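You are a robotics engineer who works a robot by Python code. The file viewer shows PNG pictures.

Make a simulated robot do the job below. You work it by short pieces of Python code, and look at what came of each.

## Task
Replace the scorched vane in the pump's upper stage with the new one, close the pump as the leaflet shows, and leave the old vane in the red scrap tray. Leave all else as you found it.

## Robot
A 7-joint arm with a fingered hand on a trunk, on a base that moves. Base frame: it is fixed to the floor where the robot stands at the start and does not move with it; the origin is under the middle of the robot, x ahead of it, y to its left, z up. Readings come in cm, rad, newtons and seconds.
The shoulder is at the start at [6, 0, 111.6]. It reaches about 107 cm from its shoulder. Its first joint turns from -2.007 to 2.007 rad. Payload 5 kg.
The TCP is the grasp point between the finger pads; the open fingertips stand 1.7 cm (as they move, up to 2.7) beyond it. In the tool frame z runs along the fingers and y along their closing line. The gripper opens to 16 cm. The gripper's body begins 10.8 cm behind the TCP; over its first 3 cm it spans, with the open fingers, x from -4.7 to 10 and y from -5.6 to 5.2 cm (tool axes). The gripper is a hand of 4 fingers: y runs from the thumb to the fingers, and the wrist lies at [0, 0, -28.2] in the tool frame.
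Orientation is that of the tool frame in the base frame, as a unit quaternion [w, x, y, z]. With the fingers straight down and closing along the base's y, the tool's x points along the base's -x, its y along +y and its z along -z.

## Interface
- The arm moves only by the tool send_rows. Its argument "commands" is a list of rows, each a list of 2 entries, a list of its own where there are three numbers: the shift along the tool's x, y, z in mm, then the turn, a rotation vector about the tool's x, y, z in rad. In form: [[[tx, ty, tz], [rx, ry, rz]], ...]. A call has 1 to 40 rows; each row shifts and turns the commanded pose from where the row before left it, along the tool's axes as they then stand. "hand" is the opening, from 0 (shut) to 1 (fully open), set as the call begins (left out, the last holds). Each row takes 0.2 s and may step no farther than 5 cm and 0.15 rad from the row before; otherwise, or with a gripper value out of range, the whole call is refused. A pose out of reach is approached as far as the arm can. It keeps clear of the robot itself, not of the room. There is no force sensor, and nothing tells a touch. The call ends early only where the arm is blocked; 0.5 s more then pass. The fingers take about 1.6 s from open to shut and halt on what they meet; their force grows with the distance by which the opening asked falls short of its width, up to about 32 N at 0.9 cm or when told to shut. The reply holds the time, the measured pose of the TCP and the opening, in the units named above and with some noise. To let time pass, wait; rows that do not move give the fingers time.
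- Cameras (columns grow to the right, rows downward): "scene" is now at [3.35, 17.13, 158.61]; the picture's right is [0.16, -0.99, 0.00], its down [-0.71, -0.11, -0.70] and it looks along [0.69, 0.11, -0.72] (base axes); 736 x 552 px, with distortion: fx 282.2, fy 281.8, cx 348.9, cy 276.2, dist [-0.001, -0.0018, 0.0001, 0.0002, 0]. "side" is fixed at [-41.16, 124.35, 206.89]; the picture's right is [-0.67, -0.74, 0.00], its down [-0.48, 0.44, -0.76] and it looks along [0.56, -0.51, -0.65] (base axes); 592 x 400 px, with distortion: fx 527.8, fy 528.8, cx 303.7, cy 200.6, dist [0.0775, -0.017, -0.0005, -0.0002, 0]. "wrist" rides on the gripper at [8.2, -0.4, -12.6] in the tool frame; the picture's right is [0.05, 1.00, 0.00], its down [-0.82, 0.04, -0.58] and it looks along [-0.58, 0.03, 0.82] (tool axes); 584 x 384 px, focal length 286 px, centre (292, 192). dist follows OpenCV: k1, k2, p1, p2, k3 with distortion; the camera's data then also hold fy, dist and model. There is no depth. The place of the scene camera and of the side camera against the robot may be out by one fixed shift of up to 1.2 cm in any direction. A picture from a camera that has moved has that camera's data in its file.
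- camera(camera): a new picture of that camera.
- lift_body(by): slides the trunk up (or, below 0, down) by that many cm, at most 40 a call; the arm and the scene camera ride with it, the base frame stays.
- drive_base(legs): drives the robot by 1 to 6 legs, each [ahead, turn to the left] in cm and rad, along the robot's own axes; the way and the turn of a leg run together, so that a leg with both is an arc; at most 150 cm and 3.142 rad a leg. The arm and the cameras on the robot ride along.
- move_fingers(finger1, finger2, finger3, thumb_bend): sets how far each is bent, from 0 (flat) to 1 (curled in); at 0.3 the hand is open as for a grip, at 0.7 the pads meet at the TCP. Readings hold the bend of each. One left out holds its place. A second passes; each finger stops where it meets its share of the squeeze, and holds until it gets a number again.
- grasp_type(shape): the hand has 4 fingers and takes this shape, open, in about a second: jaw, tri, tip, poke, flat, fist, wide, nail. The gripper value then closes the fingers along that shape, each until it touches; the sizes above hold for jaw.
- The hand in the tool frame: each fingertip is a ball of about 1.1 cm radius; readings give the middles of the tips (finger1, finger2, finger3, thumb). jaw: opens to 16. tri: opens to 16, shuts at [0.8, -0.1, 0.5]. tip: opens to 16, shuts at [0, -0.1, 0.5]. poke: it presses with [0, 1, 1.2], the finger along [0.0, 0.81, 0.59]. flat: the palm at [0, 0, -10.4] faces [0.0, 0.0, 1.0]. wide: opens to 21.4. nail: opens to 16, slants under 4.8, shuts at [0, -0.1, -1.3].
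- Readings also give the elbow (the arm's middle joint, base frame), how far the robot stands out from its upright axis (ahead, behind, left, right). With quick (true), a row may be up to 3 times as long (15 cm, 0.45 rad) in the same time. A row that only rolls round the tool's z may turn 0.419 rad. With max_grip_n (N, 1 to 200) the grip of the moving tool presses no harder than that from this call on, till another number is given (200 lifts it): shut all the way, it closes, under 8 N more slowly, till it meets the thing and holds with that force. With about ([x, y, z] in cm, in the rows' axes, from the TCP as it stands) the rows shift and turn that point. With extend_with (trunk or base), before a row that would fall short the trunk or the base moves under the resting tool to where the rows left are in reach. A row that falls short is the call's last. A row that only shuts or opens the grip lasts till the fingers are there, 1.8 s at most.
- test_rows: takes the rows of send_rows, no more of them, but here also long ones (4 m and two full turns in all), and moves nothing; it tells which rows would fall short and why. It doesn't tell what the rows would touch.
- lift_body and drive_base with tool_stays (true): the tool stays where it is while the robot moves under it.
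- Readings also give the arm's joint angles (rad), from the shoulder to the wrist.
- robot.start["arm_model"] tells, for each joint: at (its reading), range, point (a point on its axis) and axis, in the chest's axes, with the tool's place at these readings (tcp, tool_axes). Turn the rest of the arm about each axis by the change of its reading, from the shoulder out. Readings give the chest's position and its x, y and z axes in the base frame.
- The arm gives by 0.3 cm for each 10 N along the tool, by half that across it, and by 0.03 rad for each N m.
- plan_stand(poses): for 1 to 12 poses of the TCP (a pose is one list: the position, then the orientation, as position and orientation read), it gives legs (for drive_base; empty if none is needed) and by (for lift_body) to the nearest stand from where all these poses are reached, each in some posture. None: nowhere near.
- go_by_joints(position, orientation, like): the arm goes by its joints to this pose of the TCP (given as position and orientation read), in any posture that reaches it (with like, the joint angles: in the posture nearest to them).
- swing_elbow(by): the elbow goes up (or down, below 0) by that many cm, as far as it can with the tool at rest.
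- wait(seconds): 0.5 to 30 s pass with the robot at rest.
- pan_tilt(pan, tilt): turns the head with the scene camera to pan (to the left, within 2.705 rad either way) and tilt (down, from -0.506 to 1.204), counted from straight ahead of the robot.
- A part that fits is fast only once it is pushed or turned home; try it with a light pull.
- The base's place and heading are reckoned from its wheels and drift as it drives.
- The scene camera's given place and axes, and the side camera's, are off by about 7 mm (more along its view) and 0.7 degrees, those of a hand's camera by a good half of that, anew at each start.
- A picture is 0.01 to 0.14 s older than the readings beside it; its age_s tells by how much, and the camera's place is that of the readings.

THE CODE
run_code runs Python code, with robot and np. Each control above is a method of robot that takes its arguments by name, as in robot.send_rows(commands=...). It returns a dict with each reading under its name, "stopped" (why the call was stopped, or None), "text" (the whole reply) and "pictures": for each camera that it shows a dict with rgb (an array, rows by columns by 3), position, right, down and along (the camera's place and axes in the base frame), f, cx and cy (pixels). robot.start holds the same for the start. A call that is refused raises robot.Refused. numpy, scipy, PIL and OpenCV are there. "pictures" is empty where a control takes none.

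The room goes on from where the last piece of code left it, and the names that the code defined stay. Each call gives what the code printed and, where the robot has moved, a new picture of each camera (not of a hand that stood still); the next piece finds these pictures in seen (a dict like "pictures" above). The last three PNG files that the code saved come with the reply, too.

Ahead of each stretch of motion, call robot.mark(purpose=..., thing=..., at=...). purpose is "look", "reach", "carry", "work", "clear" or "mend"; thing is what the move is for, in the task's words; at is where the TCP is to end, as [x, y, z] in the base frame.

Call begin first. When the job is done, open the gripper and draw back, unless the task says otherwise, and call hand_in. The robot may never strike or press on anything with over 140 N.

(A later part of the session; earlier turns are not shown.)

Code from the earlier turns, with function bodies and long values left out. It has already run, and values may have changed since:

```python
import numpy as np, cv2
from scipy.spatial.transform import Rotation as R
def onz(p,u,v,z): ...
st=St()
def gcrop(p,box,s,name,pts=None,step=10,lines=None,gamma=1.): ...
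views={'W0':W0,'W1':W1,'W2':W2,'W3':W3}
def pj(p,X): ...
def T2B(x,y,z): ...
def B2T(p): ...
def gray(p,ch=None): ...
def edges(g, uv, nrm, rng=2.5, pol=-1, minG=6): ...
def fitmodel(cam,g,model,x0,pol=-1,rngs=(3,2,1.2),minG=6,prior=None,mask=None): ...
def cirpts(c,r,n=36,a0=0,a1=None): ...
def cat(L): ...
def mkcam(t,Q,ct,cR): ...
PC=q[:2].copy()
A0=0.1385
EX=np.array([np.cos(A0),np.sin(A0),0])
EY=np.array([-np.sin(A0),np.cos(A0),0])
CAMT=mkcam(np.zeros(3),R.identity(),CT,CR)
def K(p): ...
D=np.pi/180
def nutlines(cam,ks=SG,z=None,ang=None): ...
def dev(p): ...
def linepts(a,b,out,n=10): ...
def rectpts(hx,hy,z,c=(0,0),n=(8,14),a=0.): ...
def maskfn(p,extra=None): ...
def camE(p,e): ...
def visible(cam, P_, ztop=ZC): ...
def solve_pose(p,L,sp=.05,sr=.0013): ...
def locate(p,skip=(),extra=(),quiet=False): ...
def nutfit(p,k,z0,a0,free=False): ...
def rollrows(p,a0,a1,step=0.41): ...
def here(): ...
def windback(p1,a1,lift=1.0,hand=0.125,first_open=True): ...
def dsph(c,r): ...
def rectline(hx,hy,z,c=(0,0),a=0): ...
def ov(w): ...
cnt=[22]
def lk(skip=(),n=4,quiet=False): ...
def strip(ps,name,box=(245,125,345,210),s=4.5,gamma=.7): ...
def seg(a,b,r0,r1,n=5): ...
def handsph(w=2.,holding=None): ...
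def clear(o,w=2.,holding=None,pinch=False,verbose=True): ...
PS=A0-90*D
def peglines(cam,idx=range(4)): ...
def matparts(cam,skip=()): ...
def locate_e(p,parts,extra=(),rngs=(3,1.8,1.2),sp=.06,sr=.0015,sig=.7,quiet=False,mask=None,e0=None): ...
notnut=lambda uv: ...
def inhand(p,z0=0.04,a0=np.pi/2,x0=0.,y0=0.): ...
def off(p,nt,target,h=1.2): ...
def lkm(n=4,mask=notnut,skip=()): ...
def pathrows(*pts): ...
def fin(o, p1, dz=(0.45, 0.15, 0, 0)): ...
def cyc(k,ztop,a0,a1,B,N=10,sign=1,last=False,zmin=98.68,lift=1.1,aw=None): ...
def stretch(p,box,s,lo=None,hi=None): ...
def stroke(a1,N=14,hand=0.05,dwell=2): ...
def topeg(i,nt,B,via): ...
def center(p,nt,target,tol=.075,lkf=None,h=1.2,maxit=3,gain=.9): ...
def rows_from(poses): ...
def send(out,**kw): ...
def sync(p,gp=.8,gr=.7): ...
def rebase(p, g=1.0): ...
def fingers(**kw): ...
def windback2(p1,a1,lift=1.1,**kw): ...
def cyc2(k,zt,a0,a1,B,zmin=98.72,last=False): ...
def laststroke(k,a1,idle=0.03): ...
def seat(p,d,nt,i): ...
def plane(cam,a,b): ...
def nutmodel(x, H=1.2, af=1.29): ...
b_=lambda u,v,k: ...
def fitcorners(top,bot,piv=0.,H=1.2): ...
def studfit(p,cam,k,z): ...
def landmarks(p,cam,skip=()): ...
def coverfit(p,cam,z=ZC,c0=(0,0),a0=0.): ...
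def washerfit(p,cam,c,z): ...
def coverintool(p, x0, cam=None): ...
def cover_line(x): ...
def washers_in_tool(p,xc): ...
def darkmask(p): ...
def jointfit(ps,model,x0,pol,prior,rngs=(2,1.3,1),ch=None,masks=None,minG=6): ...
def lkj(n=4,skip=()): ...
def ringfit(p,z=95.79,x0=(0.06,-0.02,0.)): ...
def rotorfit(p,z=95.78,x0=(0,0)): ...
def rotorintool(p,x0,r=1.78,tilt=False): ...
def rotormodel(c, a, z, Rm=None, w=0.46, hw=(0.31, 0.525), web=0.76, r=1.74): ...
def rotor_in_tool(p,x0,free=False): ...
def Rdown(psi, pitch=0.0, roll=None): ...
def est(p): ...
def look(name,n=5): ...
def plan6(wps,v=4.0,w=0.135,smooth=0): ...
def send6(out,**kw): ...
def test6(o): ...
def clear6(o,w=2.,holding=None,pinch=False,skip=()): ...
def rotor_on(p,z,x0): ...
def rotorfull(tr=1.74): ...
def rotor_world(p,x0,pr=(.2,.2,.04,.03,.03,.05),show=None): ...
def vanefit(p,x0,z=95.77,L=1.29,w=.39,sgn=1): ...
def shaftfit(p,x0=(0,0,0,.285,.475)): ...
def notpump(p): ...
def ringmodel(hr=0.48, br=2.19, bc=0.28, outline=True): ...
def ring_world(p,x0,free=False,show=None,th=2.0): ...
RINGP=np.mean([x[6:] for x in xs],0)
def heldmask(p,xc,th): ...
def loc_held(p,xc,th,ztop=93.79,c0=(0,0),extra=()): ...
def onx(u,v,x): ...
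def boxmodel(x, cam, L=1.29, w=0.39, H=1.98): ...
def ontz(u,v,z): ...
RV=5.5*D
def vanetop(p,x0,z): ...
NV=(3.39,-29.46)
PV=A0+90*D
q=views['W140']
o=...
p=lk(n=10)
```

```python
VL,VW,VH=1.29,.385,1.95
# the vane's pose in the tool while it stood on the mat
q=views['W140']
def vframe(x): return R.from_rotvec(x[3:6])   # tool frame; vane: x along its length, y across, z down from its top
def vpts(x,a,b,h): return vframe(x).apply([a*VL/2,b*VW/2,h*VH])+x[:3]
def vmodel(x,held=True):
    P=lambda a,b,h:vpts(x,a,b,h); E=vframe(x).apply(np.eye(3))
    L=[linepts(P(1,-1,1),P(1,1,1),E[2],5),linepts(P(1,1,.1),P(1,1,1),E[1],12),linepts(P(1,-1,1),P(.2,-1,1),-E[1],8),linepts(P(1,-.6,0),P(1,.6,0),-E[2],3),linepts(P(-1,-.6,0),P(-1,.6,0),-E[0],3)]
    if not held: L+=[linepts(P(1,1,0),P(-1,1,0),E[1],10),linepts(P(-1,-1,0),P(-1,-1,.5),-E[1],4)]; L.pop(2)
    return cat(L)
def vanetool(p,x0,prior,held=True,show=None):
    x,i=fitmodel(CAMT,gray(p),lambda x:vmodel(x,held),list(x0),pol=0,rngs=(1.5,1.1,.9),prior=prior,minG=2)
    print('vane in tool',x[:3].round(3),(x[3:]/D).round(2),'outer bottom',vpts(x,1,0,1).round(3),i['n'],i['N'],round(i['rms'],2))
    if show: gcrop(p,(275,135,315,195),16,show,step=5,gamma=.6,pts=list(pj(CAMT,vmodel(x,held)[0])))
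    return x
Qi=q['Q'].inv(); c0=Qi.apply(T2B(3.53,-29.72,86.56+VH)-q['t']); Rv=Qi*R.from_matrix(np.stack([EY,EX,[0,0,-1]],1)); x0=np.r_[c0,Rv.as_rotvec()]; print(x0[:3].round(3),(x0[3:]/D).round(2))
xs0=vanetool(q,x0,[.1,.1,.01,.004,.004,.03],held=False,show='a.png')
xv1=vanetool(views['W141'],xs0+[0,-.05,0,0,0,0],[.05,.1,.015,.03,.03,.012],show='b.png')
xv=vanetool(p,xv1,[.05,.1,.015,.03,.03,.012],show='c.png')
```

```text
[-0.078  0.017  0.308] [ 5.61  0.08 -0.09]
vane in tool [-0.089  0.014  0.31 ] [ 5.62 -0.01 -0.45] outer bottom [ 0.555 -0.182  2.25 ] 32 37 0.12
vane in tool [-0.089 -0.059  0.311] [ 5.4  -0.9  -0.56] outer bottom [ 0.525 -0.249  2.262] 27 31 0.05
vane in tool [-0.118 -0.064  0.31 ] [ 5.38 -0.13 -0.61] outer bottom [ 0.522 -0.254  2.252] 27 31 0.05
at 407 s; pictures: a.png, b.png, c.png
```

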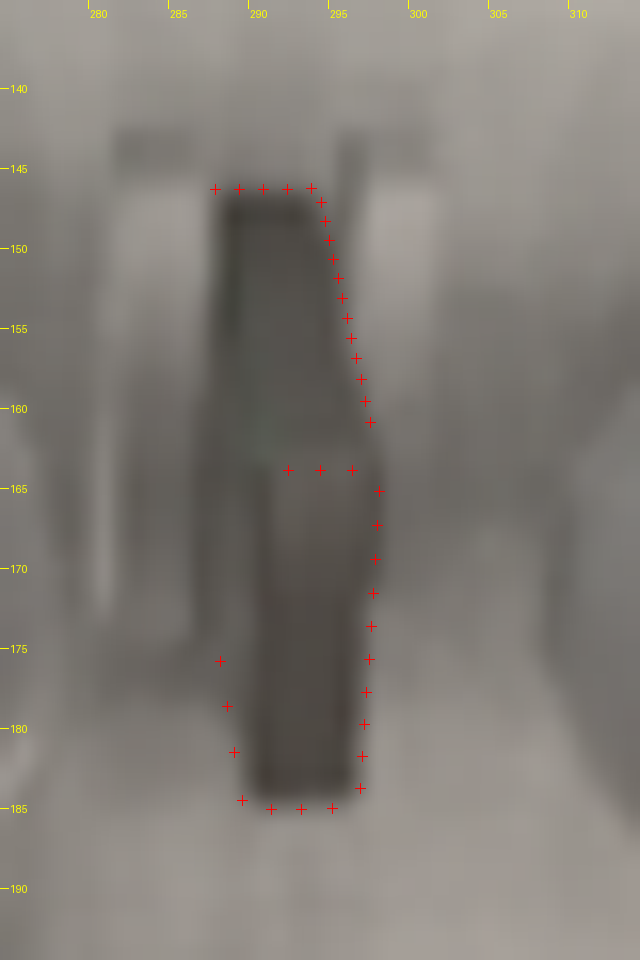

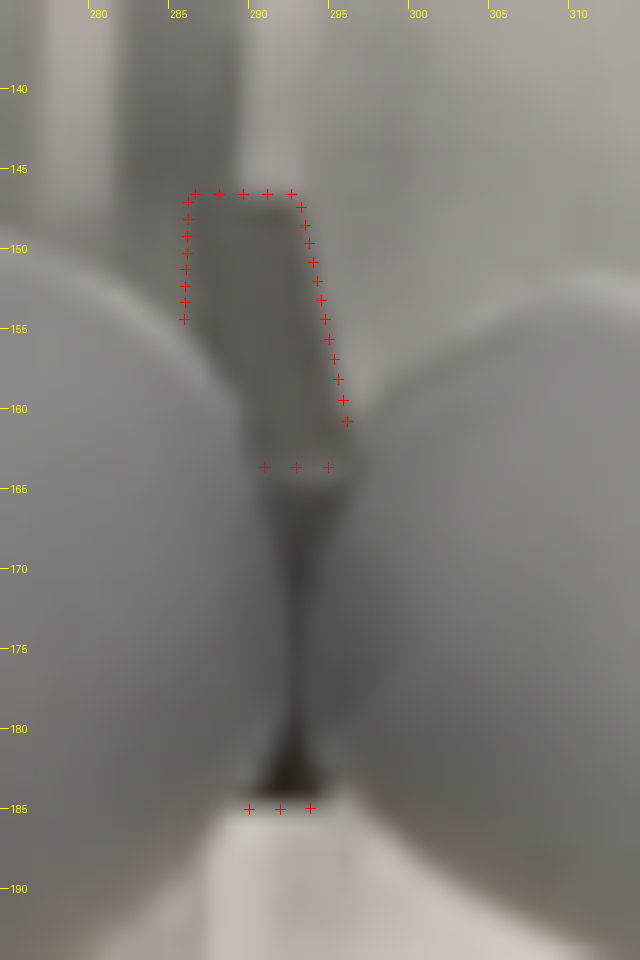

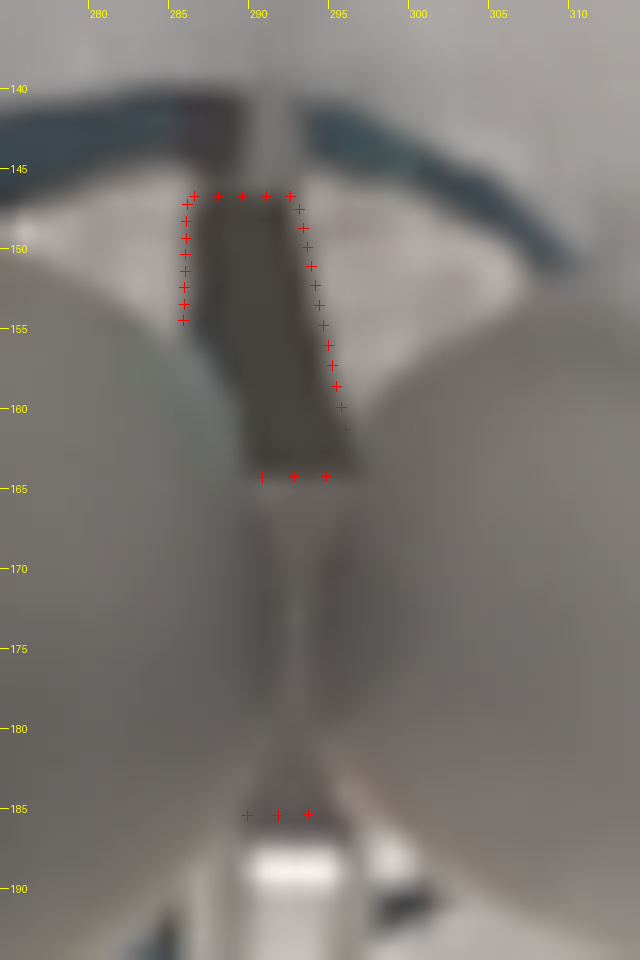

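```python
XV=(xv1+xv)/2
def pinchmask(p):
    m=np.zeros((384,584),np.uint8)
    cv2.fillPoly(m,[np.int32([[0,230],[85,200],[200,160],[250,150],[268,144],[283,148],[284,143],[296,143],[298,155],[312,149],[340,158],[370,160],[480,215],[490,100],[584,100],[584,384],[385,384],[380,250],[330,215],[300,200],[286,200],[270,212],[270,240],[200,270],[200,384],[0,384]])],1); return m
PM=pinchmask(p)
RING0=np.array([0.0,0.03,95.79,0.2*D])
def ringparts(cam,r0=None):
    r0=RING0 if r0 is None else r0; Rm=R.from_euler('z',A0+r0[3]); f=lambda M:tuple(Rm.apply(q)+T2B(*r0[:3]) for q in M)
    d=Rm.inv().apply(cam['position']-T2B(*r0[:3])); L=[]
    for sx in(-1,1):
        for sy in(-1,1):
            a=np.arctan2(d[1]-sy*4.086,d[0]-sx*1.9); L.append((f(cirpts([sx*1.9,sy*4.086,0],RINGP[0],12,a-1.3,a+1.3)),1))
    L.append((f(cirpts([RINGP[2],0,0],RINGP[1],90)),1))
    for s in(-1,1): L+=[(f(linepts([s*2.855,-5.255,0],[s*2.855,5.255,0],[s,0,0],24)),0),(f(linepts([-2.855,s*5.255,0],[2.855,s*5.255,0],[0,s,0],14)),0)]
    return L
def locring(p,quiet=False):
    p['hm']=PM; locate(p,quiet=True); ex=[(a,b,c,.6) for a,b,c,d in p['L']]
    e0=np.r_[p['t']-est(p)[0],(p['Q']*est(p)[1].inv()).as_rotvec()]
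    locate_e(p,ringparts(p['cam']),extra=ex,rngs=(1.6,1.2,1.),sig=.45,sr=.002,quiet=quiet,e0=e0)
def vane_world(p,x=None):
    x=XV if x is None else x; W=lambda a,b,h:(lambda d:np.array([d@EX,d@EY,d[2]]))(p['t']+p['Q'].apply(vpts(x,a,b,h))-np.r_[PC,0])
    ob,ib,top=W(1,0,1),W(-1,0,1),W(0,0,0); c=(ob+ib)/2
    print('bottom: outer',ob.round(3),'inner',ib.round(3),'centre',c.round(3),'lean',((top-c)[:2]/VH/D).round(1),'yaw',round((ob[0]-ib[0])/VL/D,1)); return c,ob,ib
locring(p); vane_world(p); c=p['cam']
g=gray(p)
print('bore edge',[tuple(map(float,B2T(onz(c,*e,95.79))[:2])) for e in edges(g,np.array([[280,140.8],[286,140],[287.5,140.1],[295,141],[298,141.7]]),np.array([[0,-1.]]*5),2,1)[0]])
print('rotor rim',[tuple(map(float,B2T(onz(c,*e,95.76))[:2])) for e in edges(g,np.array([[279,146],[283,145],[296,145.8],[300,147]]),np.array([[0,-1.]]*4),2,-1)[0]])
print('slot',B2T(onz(c,285.9,146,95.78)),B2T(onz(c,293.3,146,95.78)))
gcrop(p,(225,70,355,255),6,'a.png',step=10,pts=list(p['E']))
gcrop(p,(275,132,305,156),40,'b.png',step=2,gamma=.8,lines=[pj(c,np.array([T2B(0.02+s*.23,y,95.78) for y in(-1.78,-.72)])) for s in(-1,1)]+[pj(c,np.array([T2B(.3+RINGP[1]*np.cos(a),.03+RINGP[1]*np.sin(a),95.79) for a in np.linspace(-2.2,-1,20)]))])
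```

```text
loc_e n 85 / 98 med 0.15 shift [ 0.032 -0.032  0.019] [ 1.   0.3 -0.6] tool [ 0.18 -1.94 99.62] dev [ 0.096 -0.228  0.024]
bottom: outer [ 0.214 -2.465 97.354] inner [ 0.198 -1.175 97.365] centre [ 0.206 -1.82  97.359] lean [ 0.3 -0.5] yaw 0.7
bore edge [(0.65, -2.1), (0.28, -2.15), (0.19, -2.15), (-0.27, -2.09), (-0.46, -2.01)]
rotor rim [(0.7, -1.63), (0.45, -1.71), (-0.36, -1.72), (-0.62, -1.66)]
slot [ 0.27 -1.72 95.78] [-0.19 -1.72 95.78]
at 407 s; pictures: a.png, b.png
```

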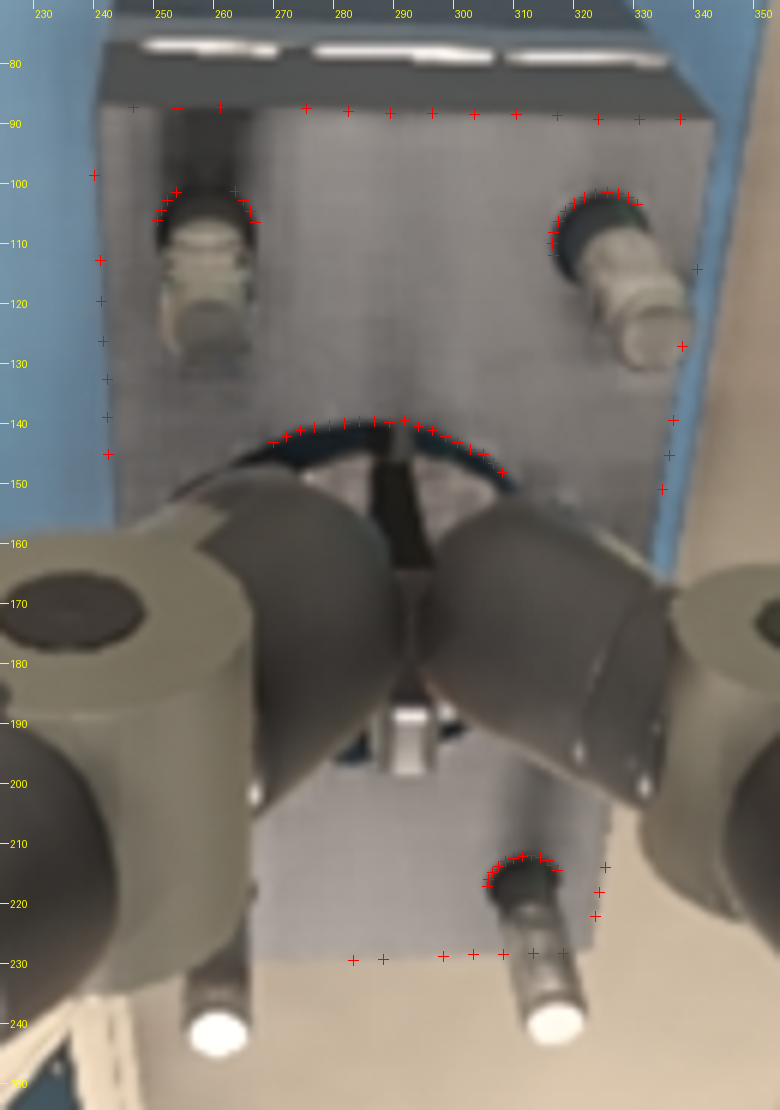

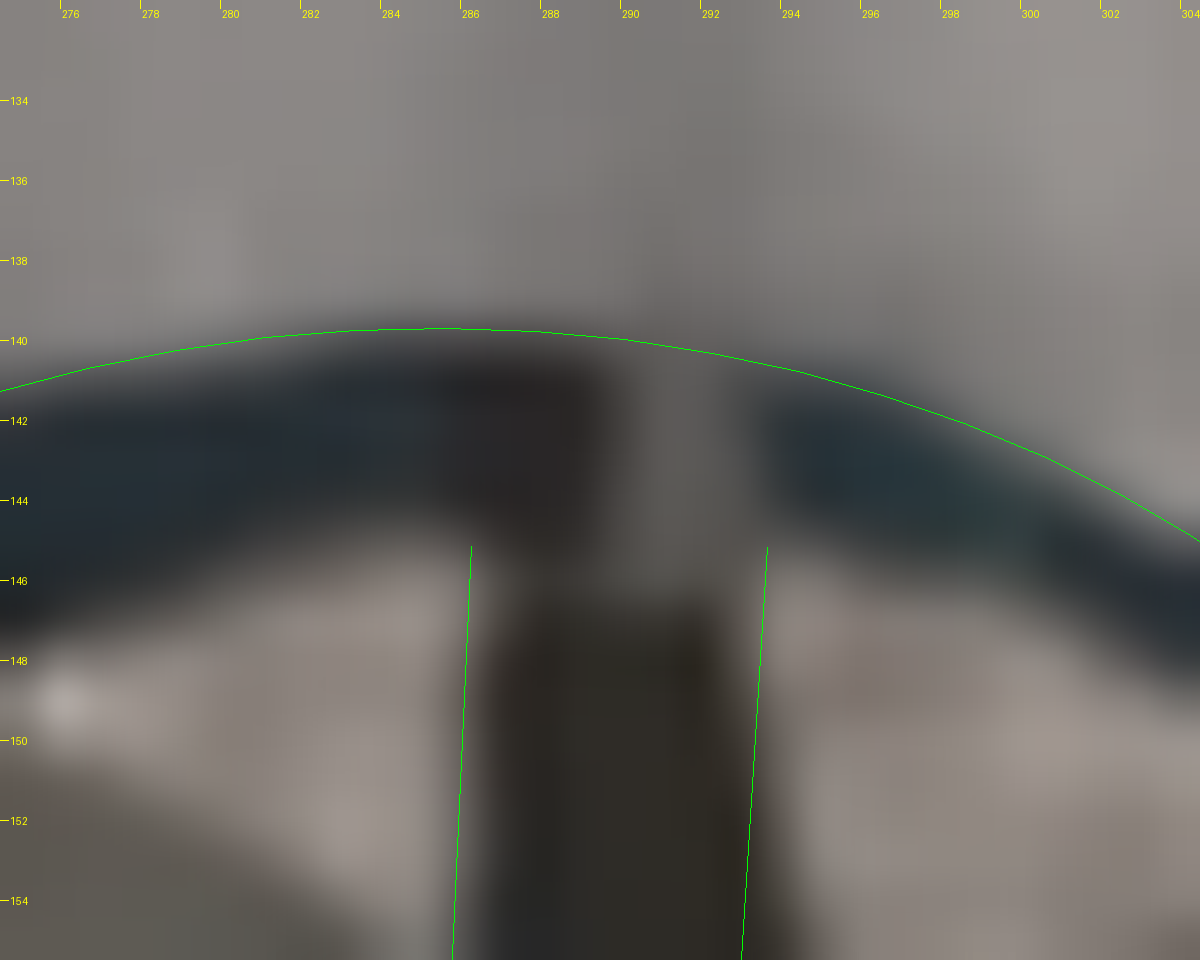

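```python
def nudge(dx,dy,dz,dpsi=0.,n=1,dpitch=0.,**kw):
    d=dx*EX+dy*EY+np.array([0,0,dz]); p0=st.p.copy(); a0=st.psi; b0=st.pitch
    fr={1:[1],2:[.65,1],3:[.45,.85,1]}[n]
    return send(np.array([np.r_[p0+d*f,a0+dpsi*f,b0+dpitch*f] for f in fr]),**kw)
def lkv(n=8,show=True):
    cnt[0]+=1; p=look('W%d'%cnt[0],n); locring(p); r=vane_world(p)
    if show: gcrop(p,(265,120,325,200),14,'a.png',step=5,gamma=.7,pts=list(pj(CAMT,vmodel(XV)[0][[0,4,5,25,27]])))
    return p,r
nudge(-.12,.27,-1.0,-.7*D,n=3)
p,r=lkv()
```

```text
t 408.0 pos [57.48, 28.53, 98.75] err [ 0.24 -0.19  0.15] rot [-0.001  0.002  0.006] w 0.01 stop None
W143 tool [ 0.06 -1.6  98.69] dev [ 0.081 -0.156  0.092] [-1.2  1.2  4.8]
  loc_e n 77 / 96 med 0.15 shift [-0.036 -0.076  0.008] [-0.2  0.  -0.1] tool [ 0.01 -1.67 98.7 ] dev [ 0.045 -0.232  0.1  ]
bottom: outer [ 0.039 -2.192 96.43 ] inner [ 0.036 -0.902 96.441] centre [ 0.038 -1.547 96.436] lean [ 0.2 -0.5] yaw 0.1
at 408 s; pictures: scene, wrist, side, a.png
```

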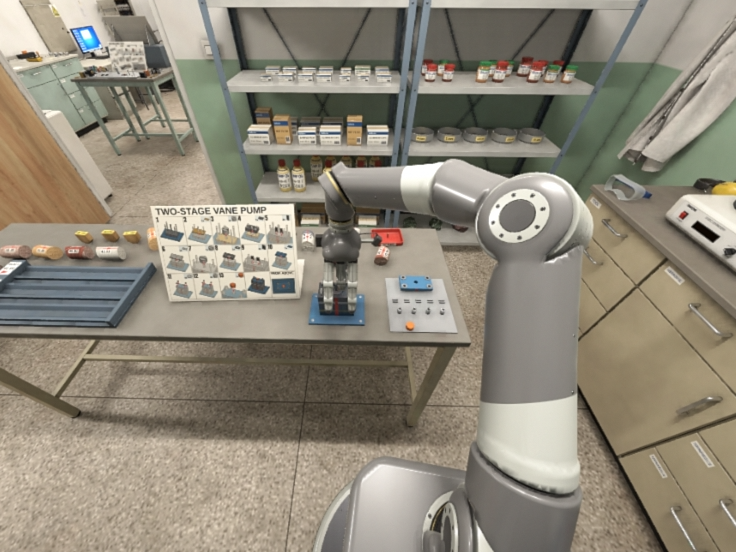

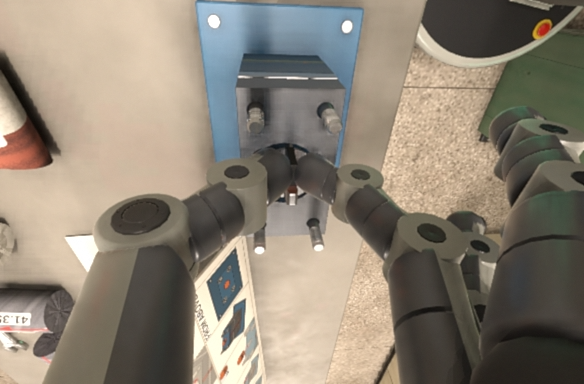

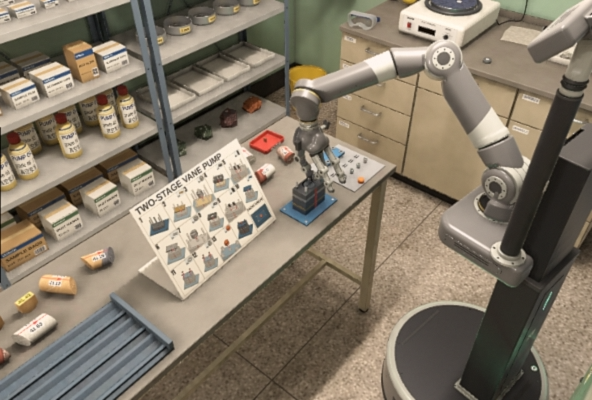

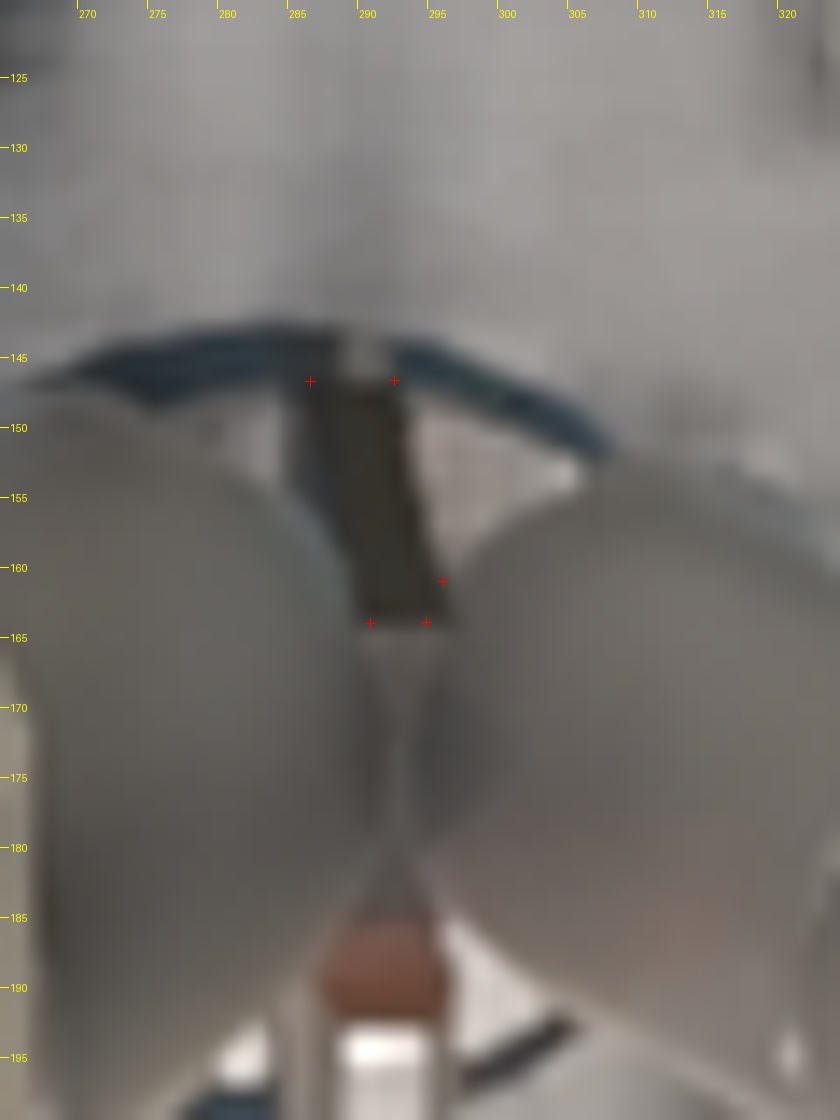

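```python
nudge(-.005,.12,-.45,n=2)
p,r=lkv()
```

```text
t 408.7 pos [57.29, 28.67, 98.26] err [ 0.07 -0.17  0.11] rot [0.001 0.    0.006] w 0.01 stop None
W144 tool [ 0.03 -1.44 98.25] dev [ 0.057 -0.124  0.104] [-0.3  0.7  4.6]
  loc_e n 74 / 98 med 0.1 shift [ 0.011 -0.063  0.005] [ 0.  -0.2  0. ] tool [ 0.04 -1.5  98.26] dev [ 0.068 -0.187  0.108]
bottom: outer [ 0.065 -2.028 95.988] inner [ 0.063 -0.738 96.   ] centre [ 0.064 -1.383 95.994] lean [ 0.1 -0.5] yaw 0.1
at 409 s; pictures: scene, wrist, side, a.png
```

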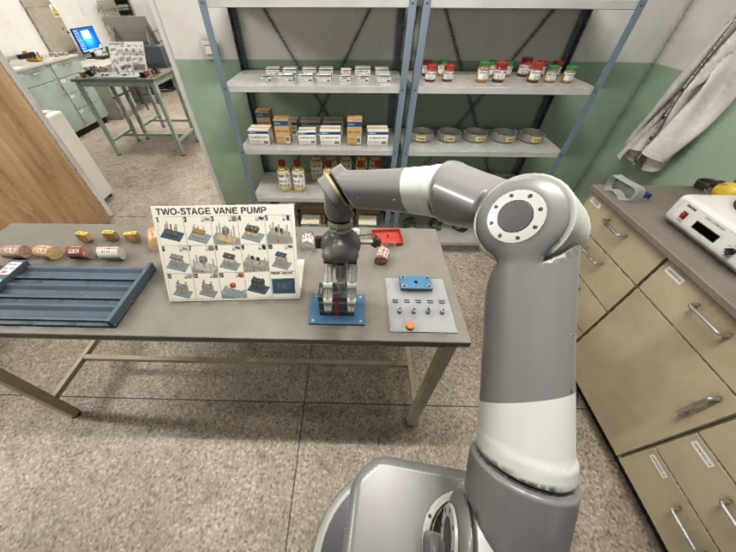

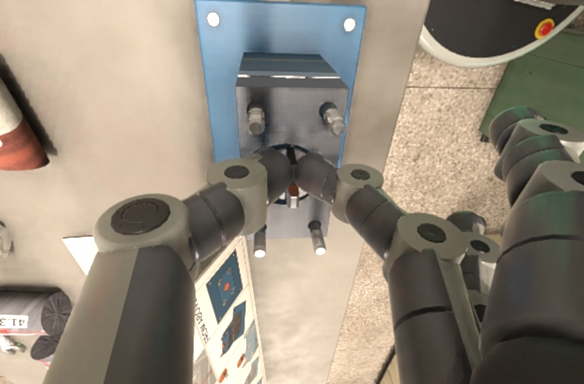

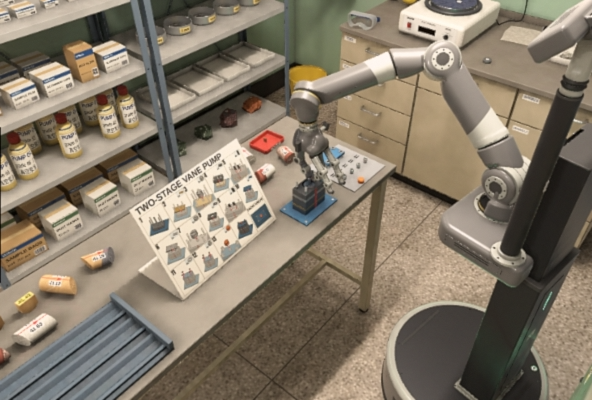

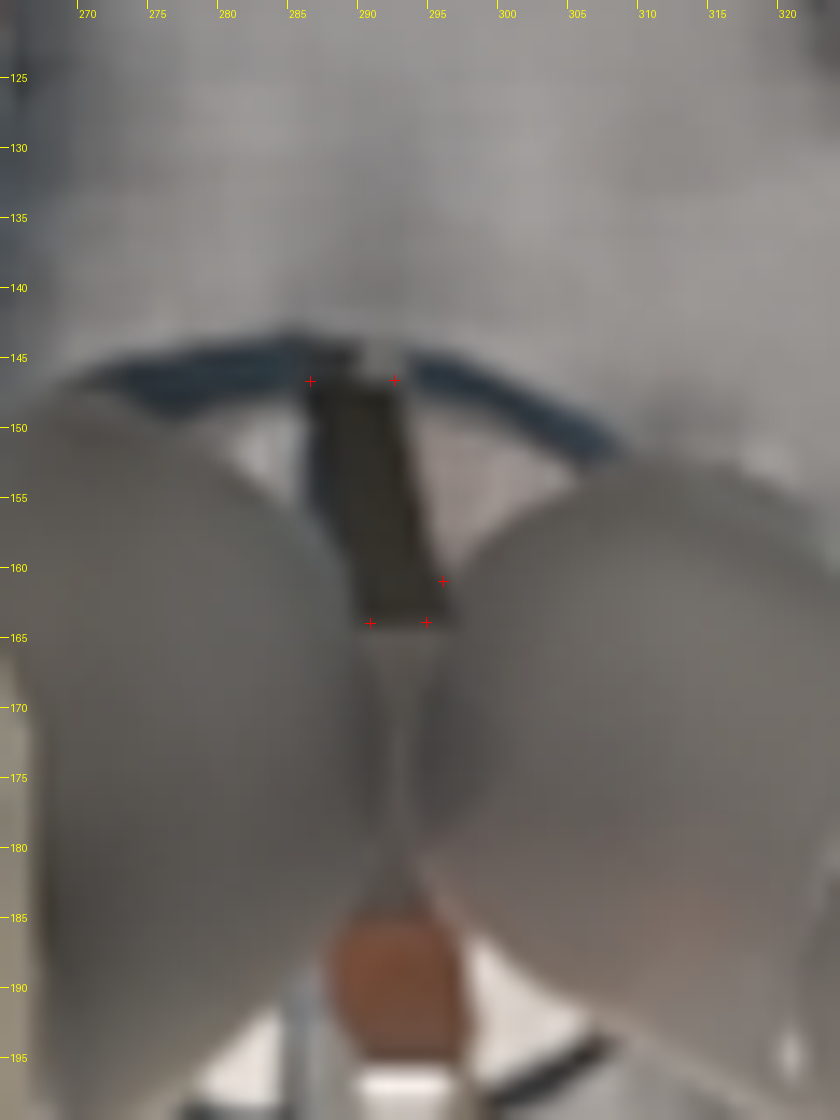

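```python
nudge(-.035,-.015,-.1)
p,r=lkv()
```

```text
t 409.1 pos [57.3, 28.6, 98.12] err [ 0.11 -0.22  0.07] rot [0.001 0.    0.006] w 0.01 stop None
W145 tool [-0.08 -1.48 98.1 ] dev [-0.018 -0.162  0.052] [-0.1  0.6  4.6]
  loc_e n 76 / 98 med 0.15 shift [ 0.041 -0.016  0.025] [ 0.4  0.  -0.2] tool [-0.04 -1.5  98.13] dev [ 0.023 -0.178  0.077]
bottom: outer [-0.013 -2.027 95.856] inner [-0.016 -0.737 95.868] centre [-0.014 -1.382 95.862] lean [ 0.1 -0.6] yaw 0.1
at 409 s; pictures: scene, wrist, side, a.png
```

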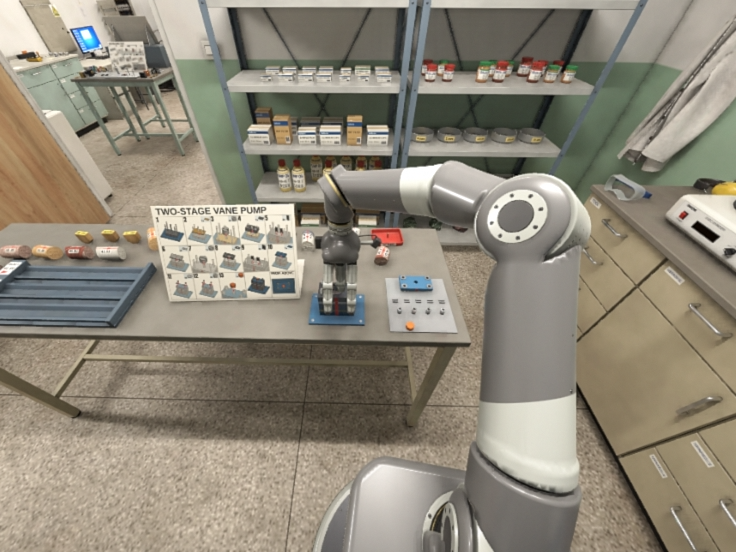

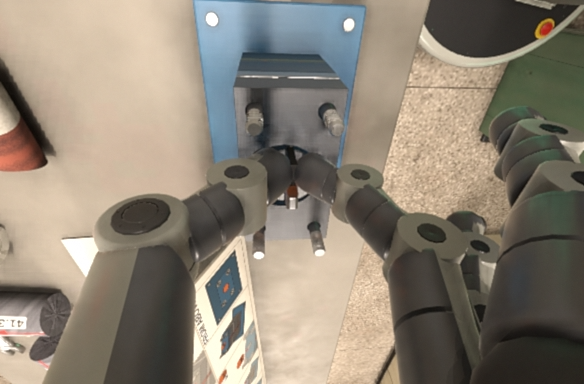

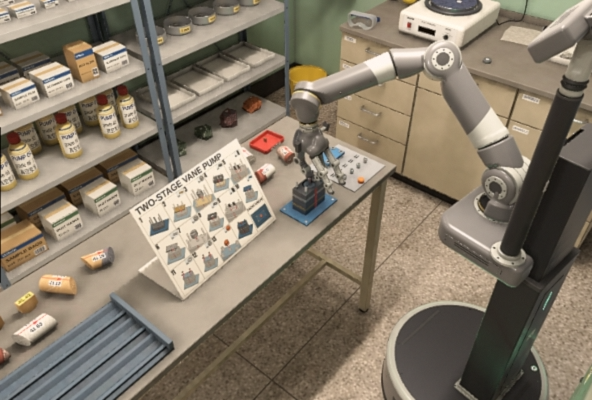

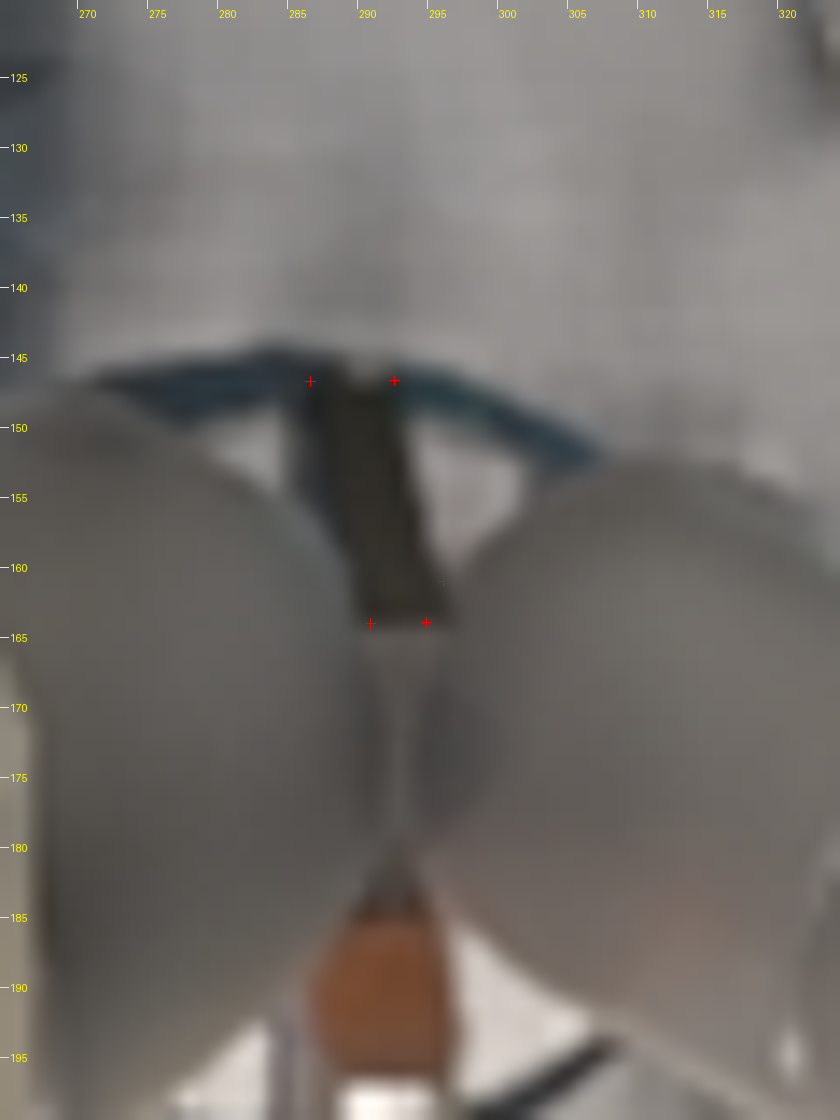

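```python
nudge(.014,-.025,-.01)
p,r=lkv()
```

```text
t 409.4 pos [57.29, 28.59, 98.13] err [ 0.08 -0.2   0.09] rot [0.001 0.    0.006] w 0.01 stop None
W146 tool [-0.08 -1.49 98.11] dev [-0.039 -0.145  0.07 ] [-0.1  0.7  4.6]
  loc_e n 70 / 98 med 0.14 shift [ 0.042 -0.013  0.026] [ 0.4 -0.1 -0.3] tool [-0.04 -1.51 98.14] dev [ 0.003 -0.158  0.096]
bottom: outer [-0.016 -2.029 95.865] inner [-0.019 -0.74  95.878] centre [-0.018 -1.385 95.871] lean [ 0.1 -0.6] yaw 0.1
at 409 s; pictures: scene, wrist, side, a.png
```

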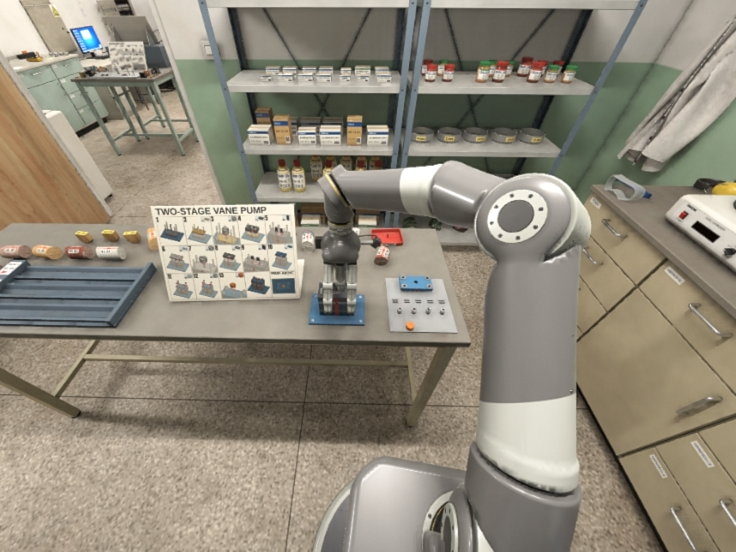

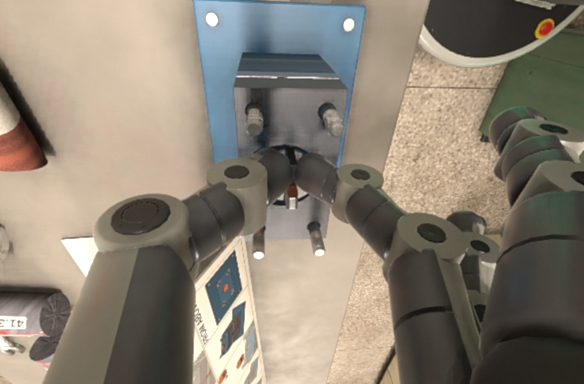

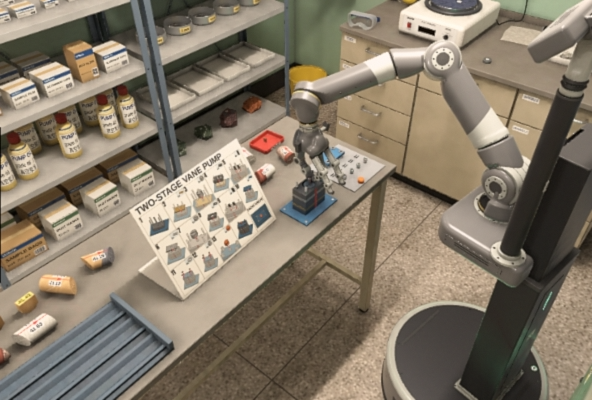

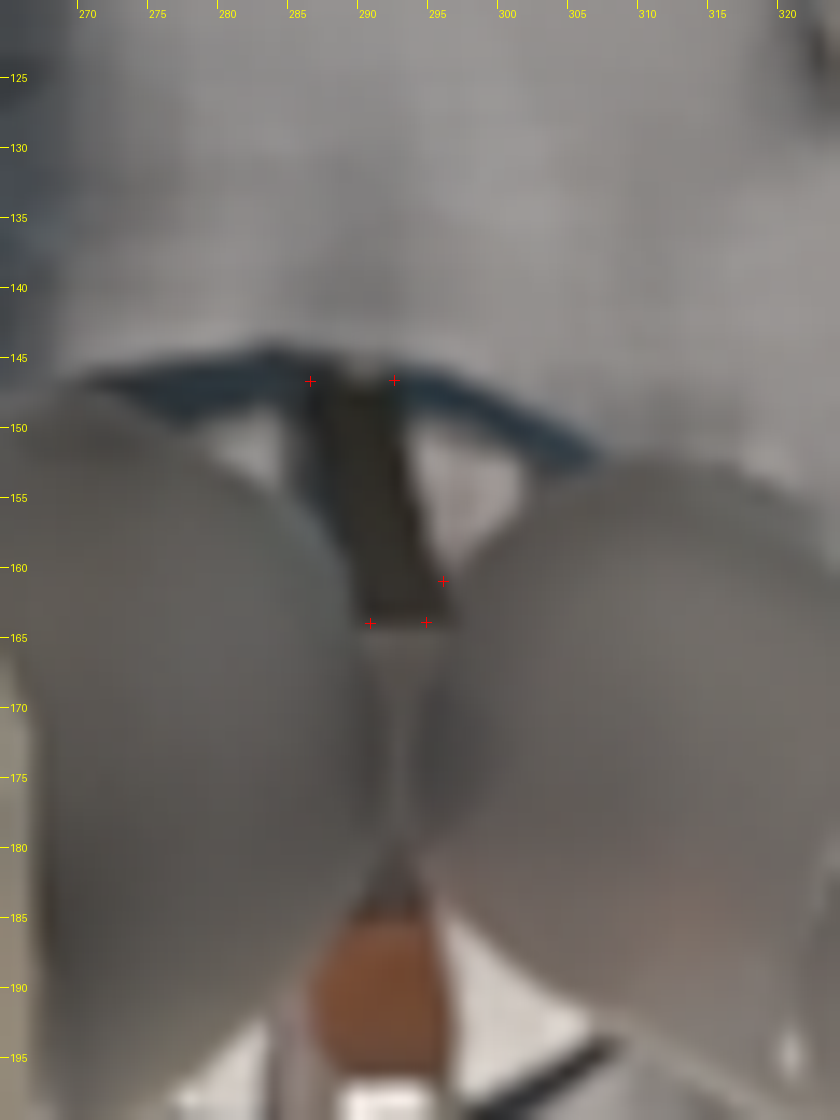

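```python
nudge(.014,-.005,-.22,n=2)
p,r=lkv(); xv=vanetool(p,XV,[.05,.1,.05,.03,.03,.012])
def vprof(ps):
    for q in ps:
        g=gray(q); e=edges(g,np.array([[293.,164],[292.3,185]]),np.array([[0,1.],[0,1.]]),2.5,1,1)[0]; e2=edges(g,np.array([[294.,153],[294.8,156],[295.3,158]]),np.array([[1.,0]]*3),2,1,1)[0]
        print(e[:,1].round(2),e2[:,0].round(2))
vprof([views['W%d'%k] for k in range(143,cnt[0]+1)])
```

```text
t 410.1 pos [57.29, 28.7, 97.97] err [ 0.07 -0.09  0.15] rot [0.001 0.    0.006] w 0.01 stop None
W147 tool [-0.04 -1.42 97.98] dev [-0.02  -0.072  0.164] [0.1 0.5 4.1]
  loc_e n 74 / 98 med 0.12 shift [ 0.017 -0.049  0.018] [ 0.4 -0.1  0.3] tool [-0.03 -1.48 98.  ] dev [-0.002 -0.122  0.182]
bottom: outer [-0.002 -1.997 95.731] inner [-0.005 -0.707 95.744] centre [-0.003 -1.352 95.737] lean [ 0.1 -0.6] yaw 0.1
vane in tool [-0.104 -0.042  0.298] [ 7.83  0.57 -0.37] outer bottom [ 0.559 -0.311  2.223] 24 31 0.1
[164.33 185.52] [294.27 295.08 295.32]
[164.35 185.51] [294.38 295.08 295.32]
[164.34 185.51] [294.28 295.01 295.22]
[164.33 185.45] [294.17 294.98 295.23]
[164.36 185.31] [294.2  295.   295.24]
at 410 s; pictures: scene, wrist, side, a.png
```

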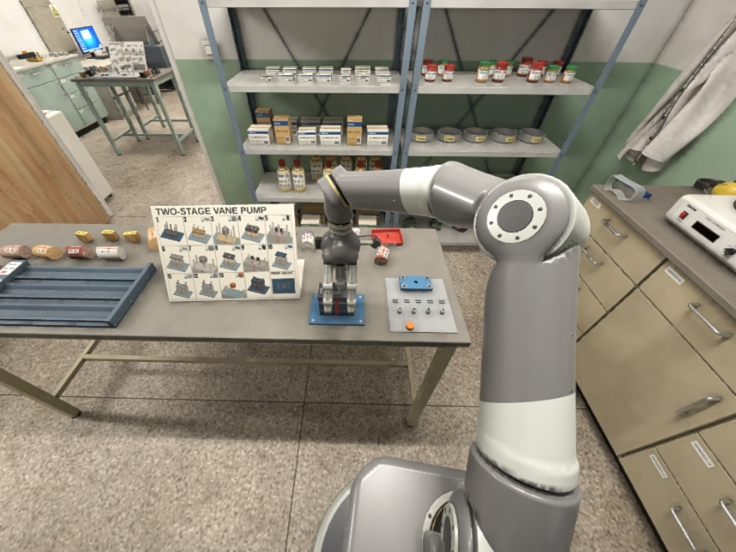

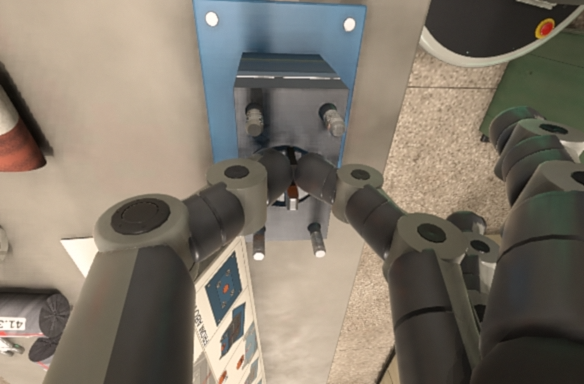

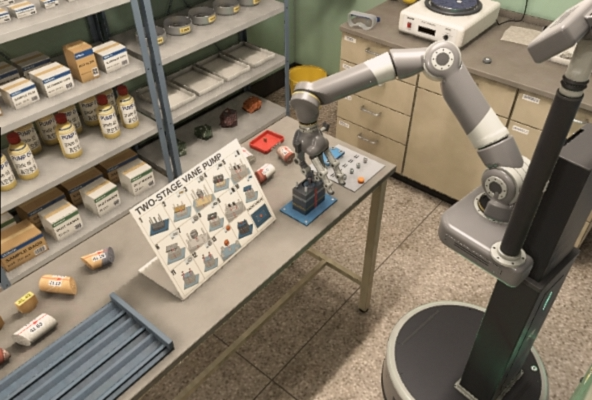

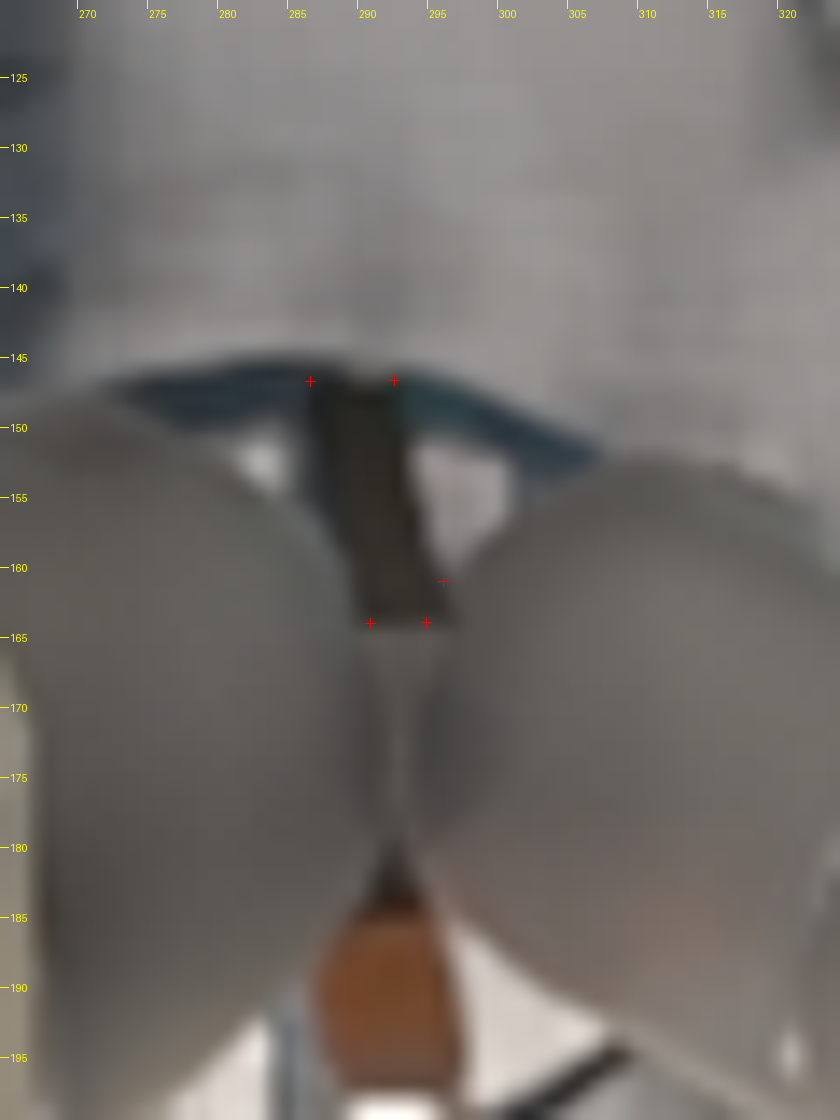

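```python
nudge(.012,-.055,0.)
p,r=lkv(); vprof([views['W%d'%k] for k in range(146,cnt[0]+1)])
```

```text
t 410.5 pos [57.29, 28.53, 97.97] err [ 0.05 -0.21  0.15] rot [0.001 0.    0.006] w 0.01 stop None
W148 tool [-0.07 -1.53 97.94] dev [-0.049 -0.131  0.121] [-0.3  0.5  5.1]
  loc_e n 73 / 95 med 0.16 shift [ 0.066 -0.008  0.022] [-0.1 -0.1 -0.2] tool [-0.   -1.55 97.96] dev [ 0.017 -0.14   0.143]
bottom: outer [ 0.026 -2.075 95.692] inner [ 0.023 -0.785 95.704] centre [ 0.025 -1.43  95.698] lean [ 0.1 -0.5] yaw 0.1
[164.33 185.45] [294.17 294.98 295.23]
[164.36 185.31] [294.2  295.   295.24]
[164.34 185.29] [294.48 295.12 295.34]
at 411 s; pictures: scene, wrist, side, a.png
```

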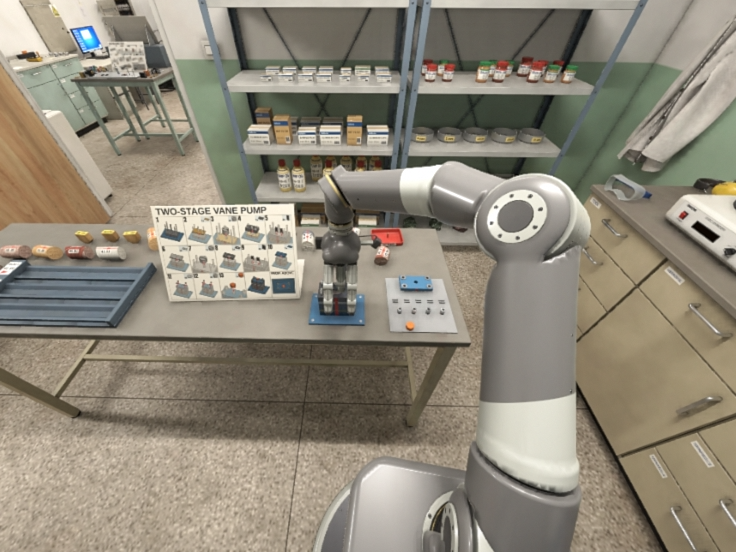

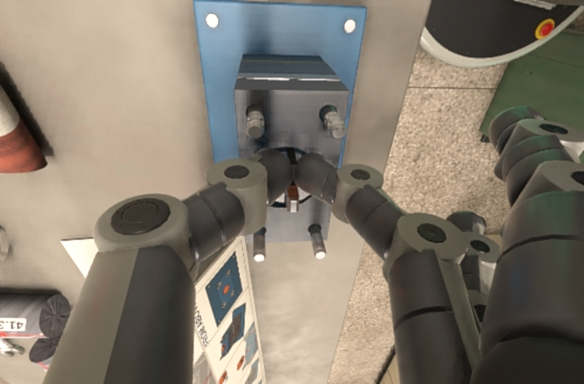

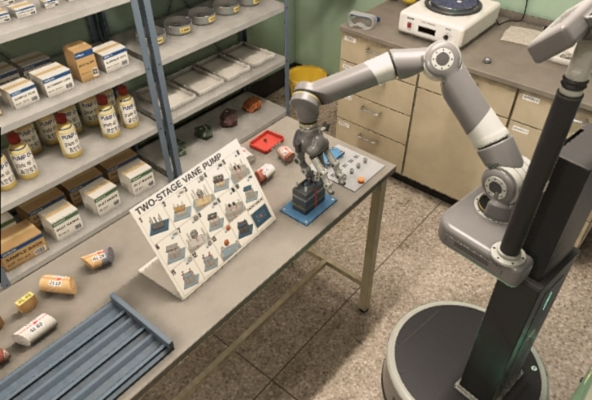

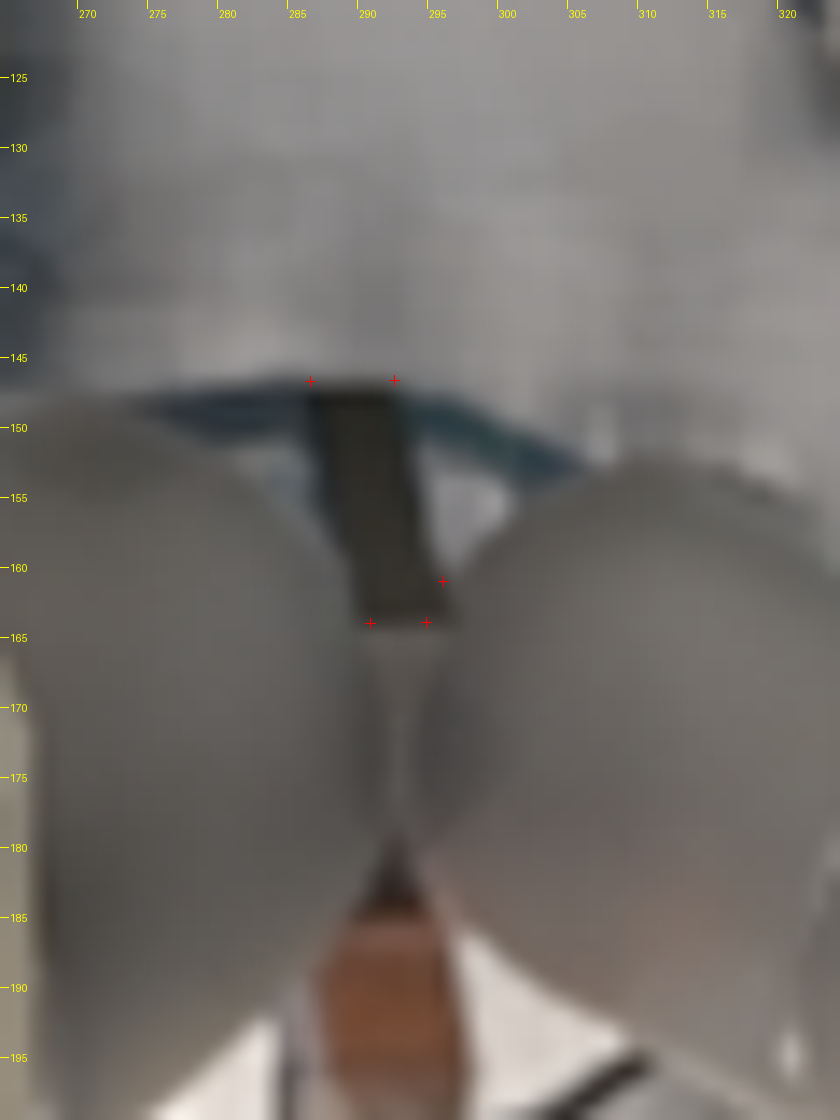

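```python
nudge(0.,0.,-.35,n=2)
p,r=lkv(); vprof([views['W%d'%k] for k in range(147,cnt[0]+1)]); print(st.last['fingertips'])
```

```text
t 411.2 pos [57.34, 28.5, 97.5] err [ 0.1  -0.24  0.03] rot [0.001 0.    0.006] w 0.01 stop None
W149 tool [ 0.   -1.61 97.59] dev [ 0.029 -0.198  0.118] [-0.1  0.6  4.6]
  loc_e n 71 / 100 med 0.19 shift [0.014 0.029 0.031] [ 0.2 -0.2 -0.4] tool [ 0.02 -1.58 97.62] dev [ 0.043 -0.168  0.149]
bottom: outer [ 0.048 -2.106 95.348] inner [ 0.046 -0.816 95.36 ] centre [ 0.047 -1.461 95.354] lean [ 0.1 -0.6] yaw 0.1
[164.36 185.31] [294.2  295.   295.24]
[164.34 185.29] [294.48 295.12 295.34]
[164.22 185.77] [294.25 294.79 295.17]
[[2.98, 10.08, 0.14], [0.0, 1.04, 0.59], [-3.03, 10.03, 0.2], [0.0, -1.28, 0.36]]
at 411 s; pictures: scene, wrist, side, a.png
```

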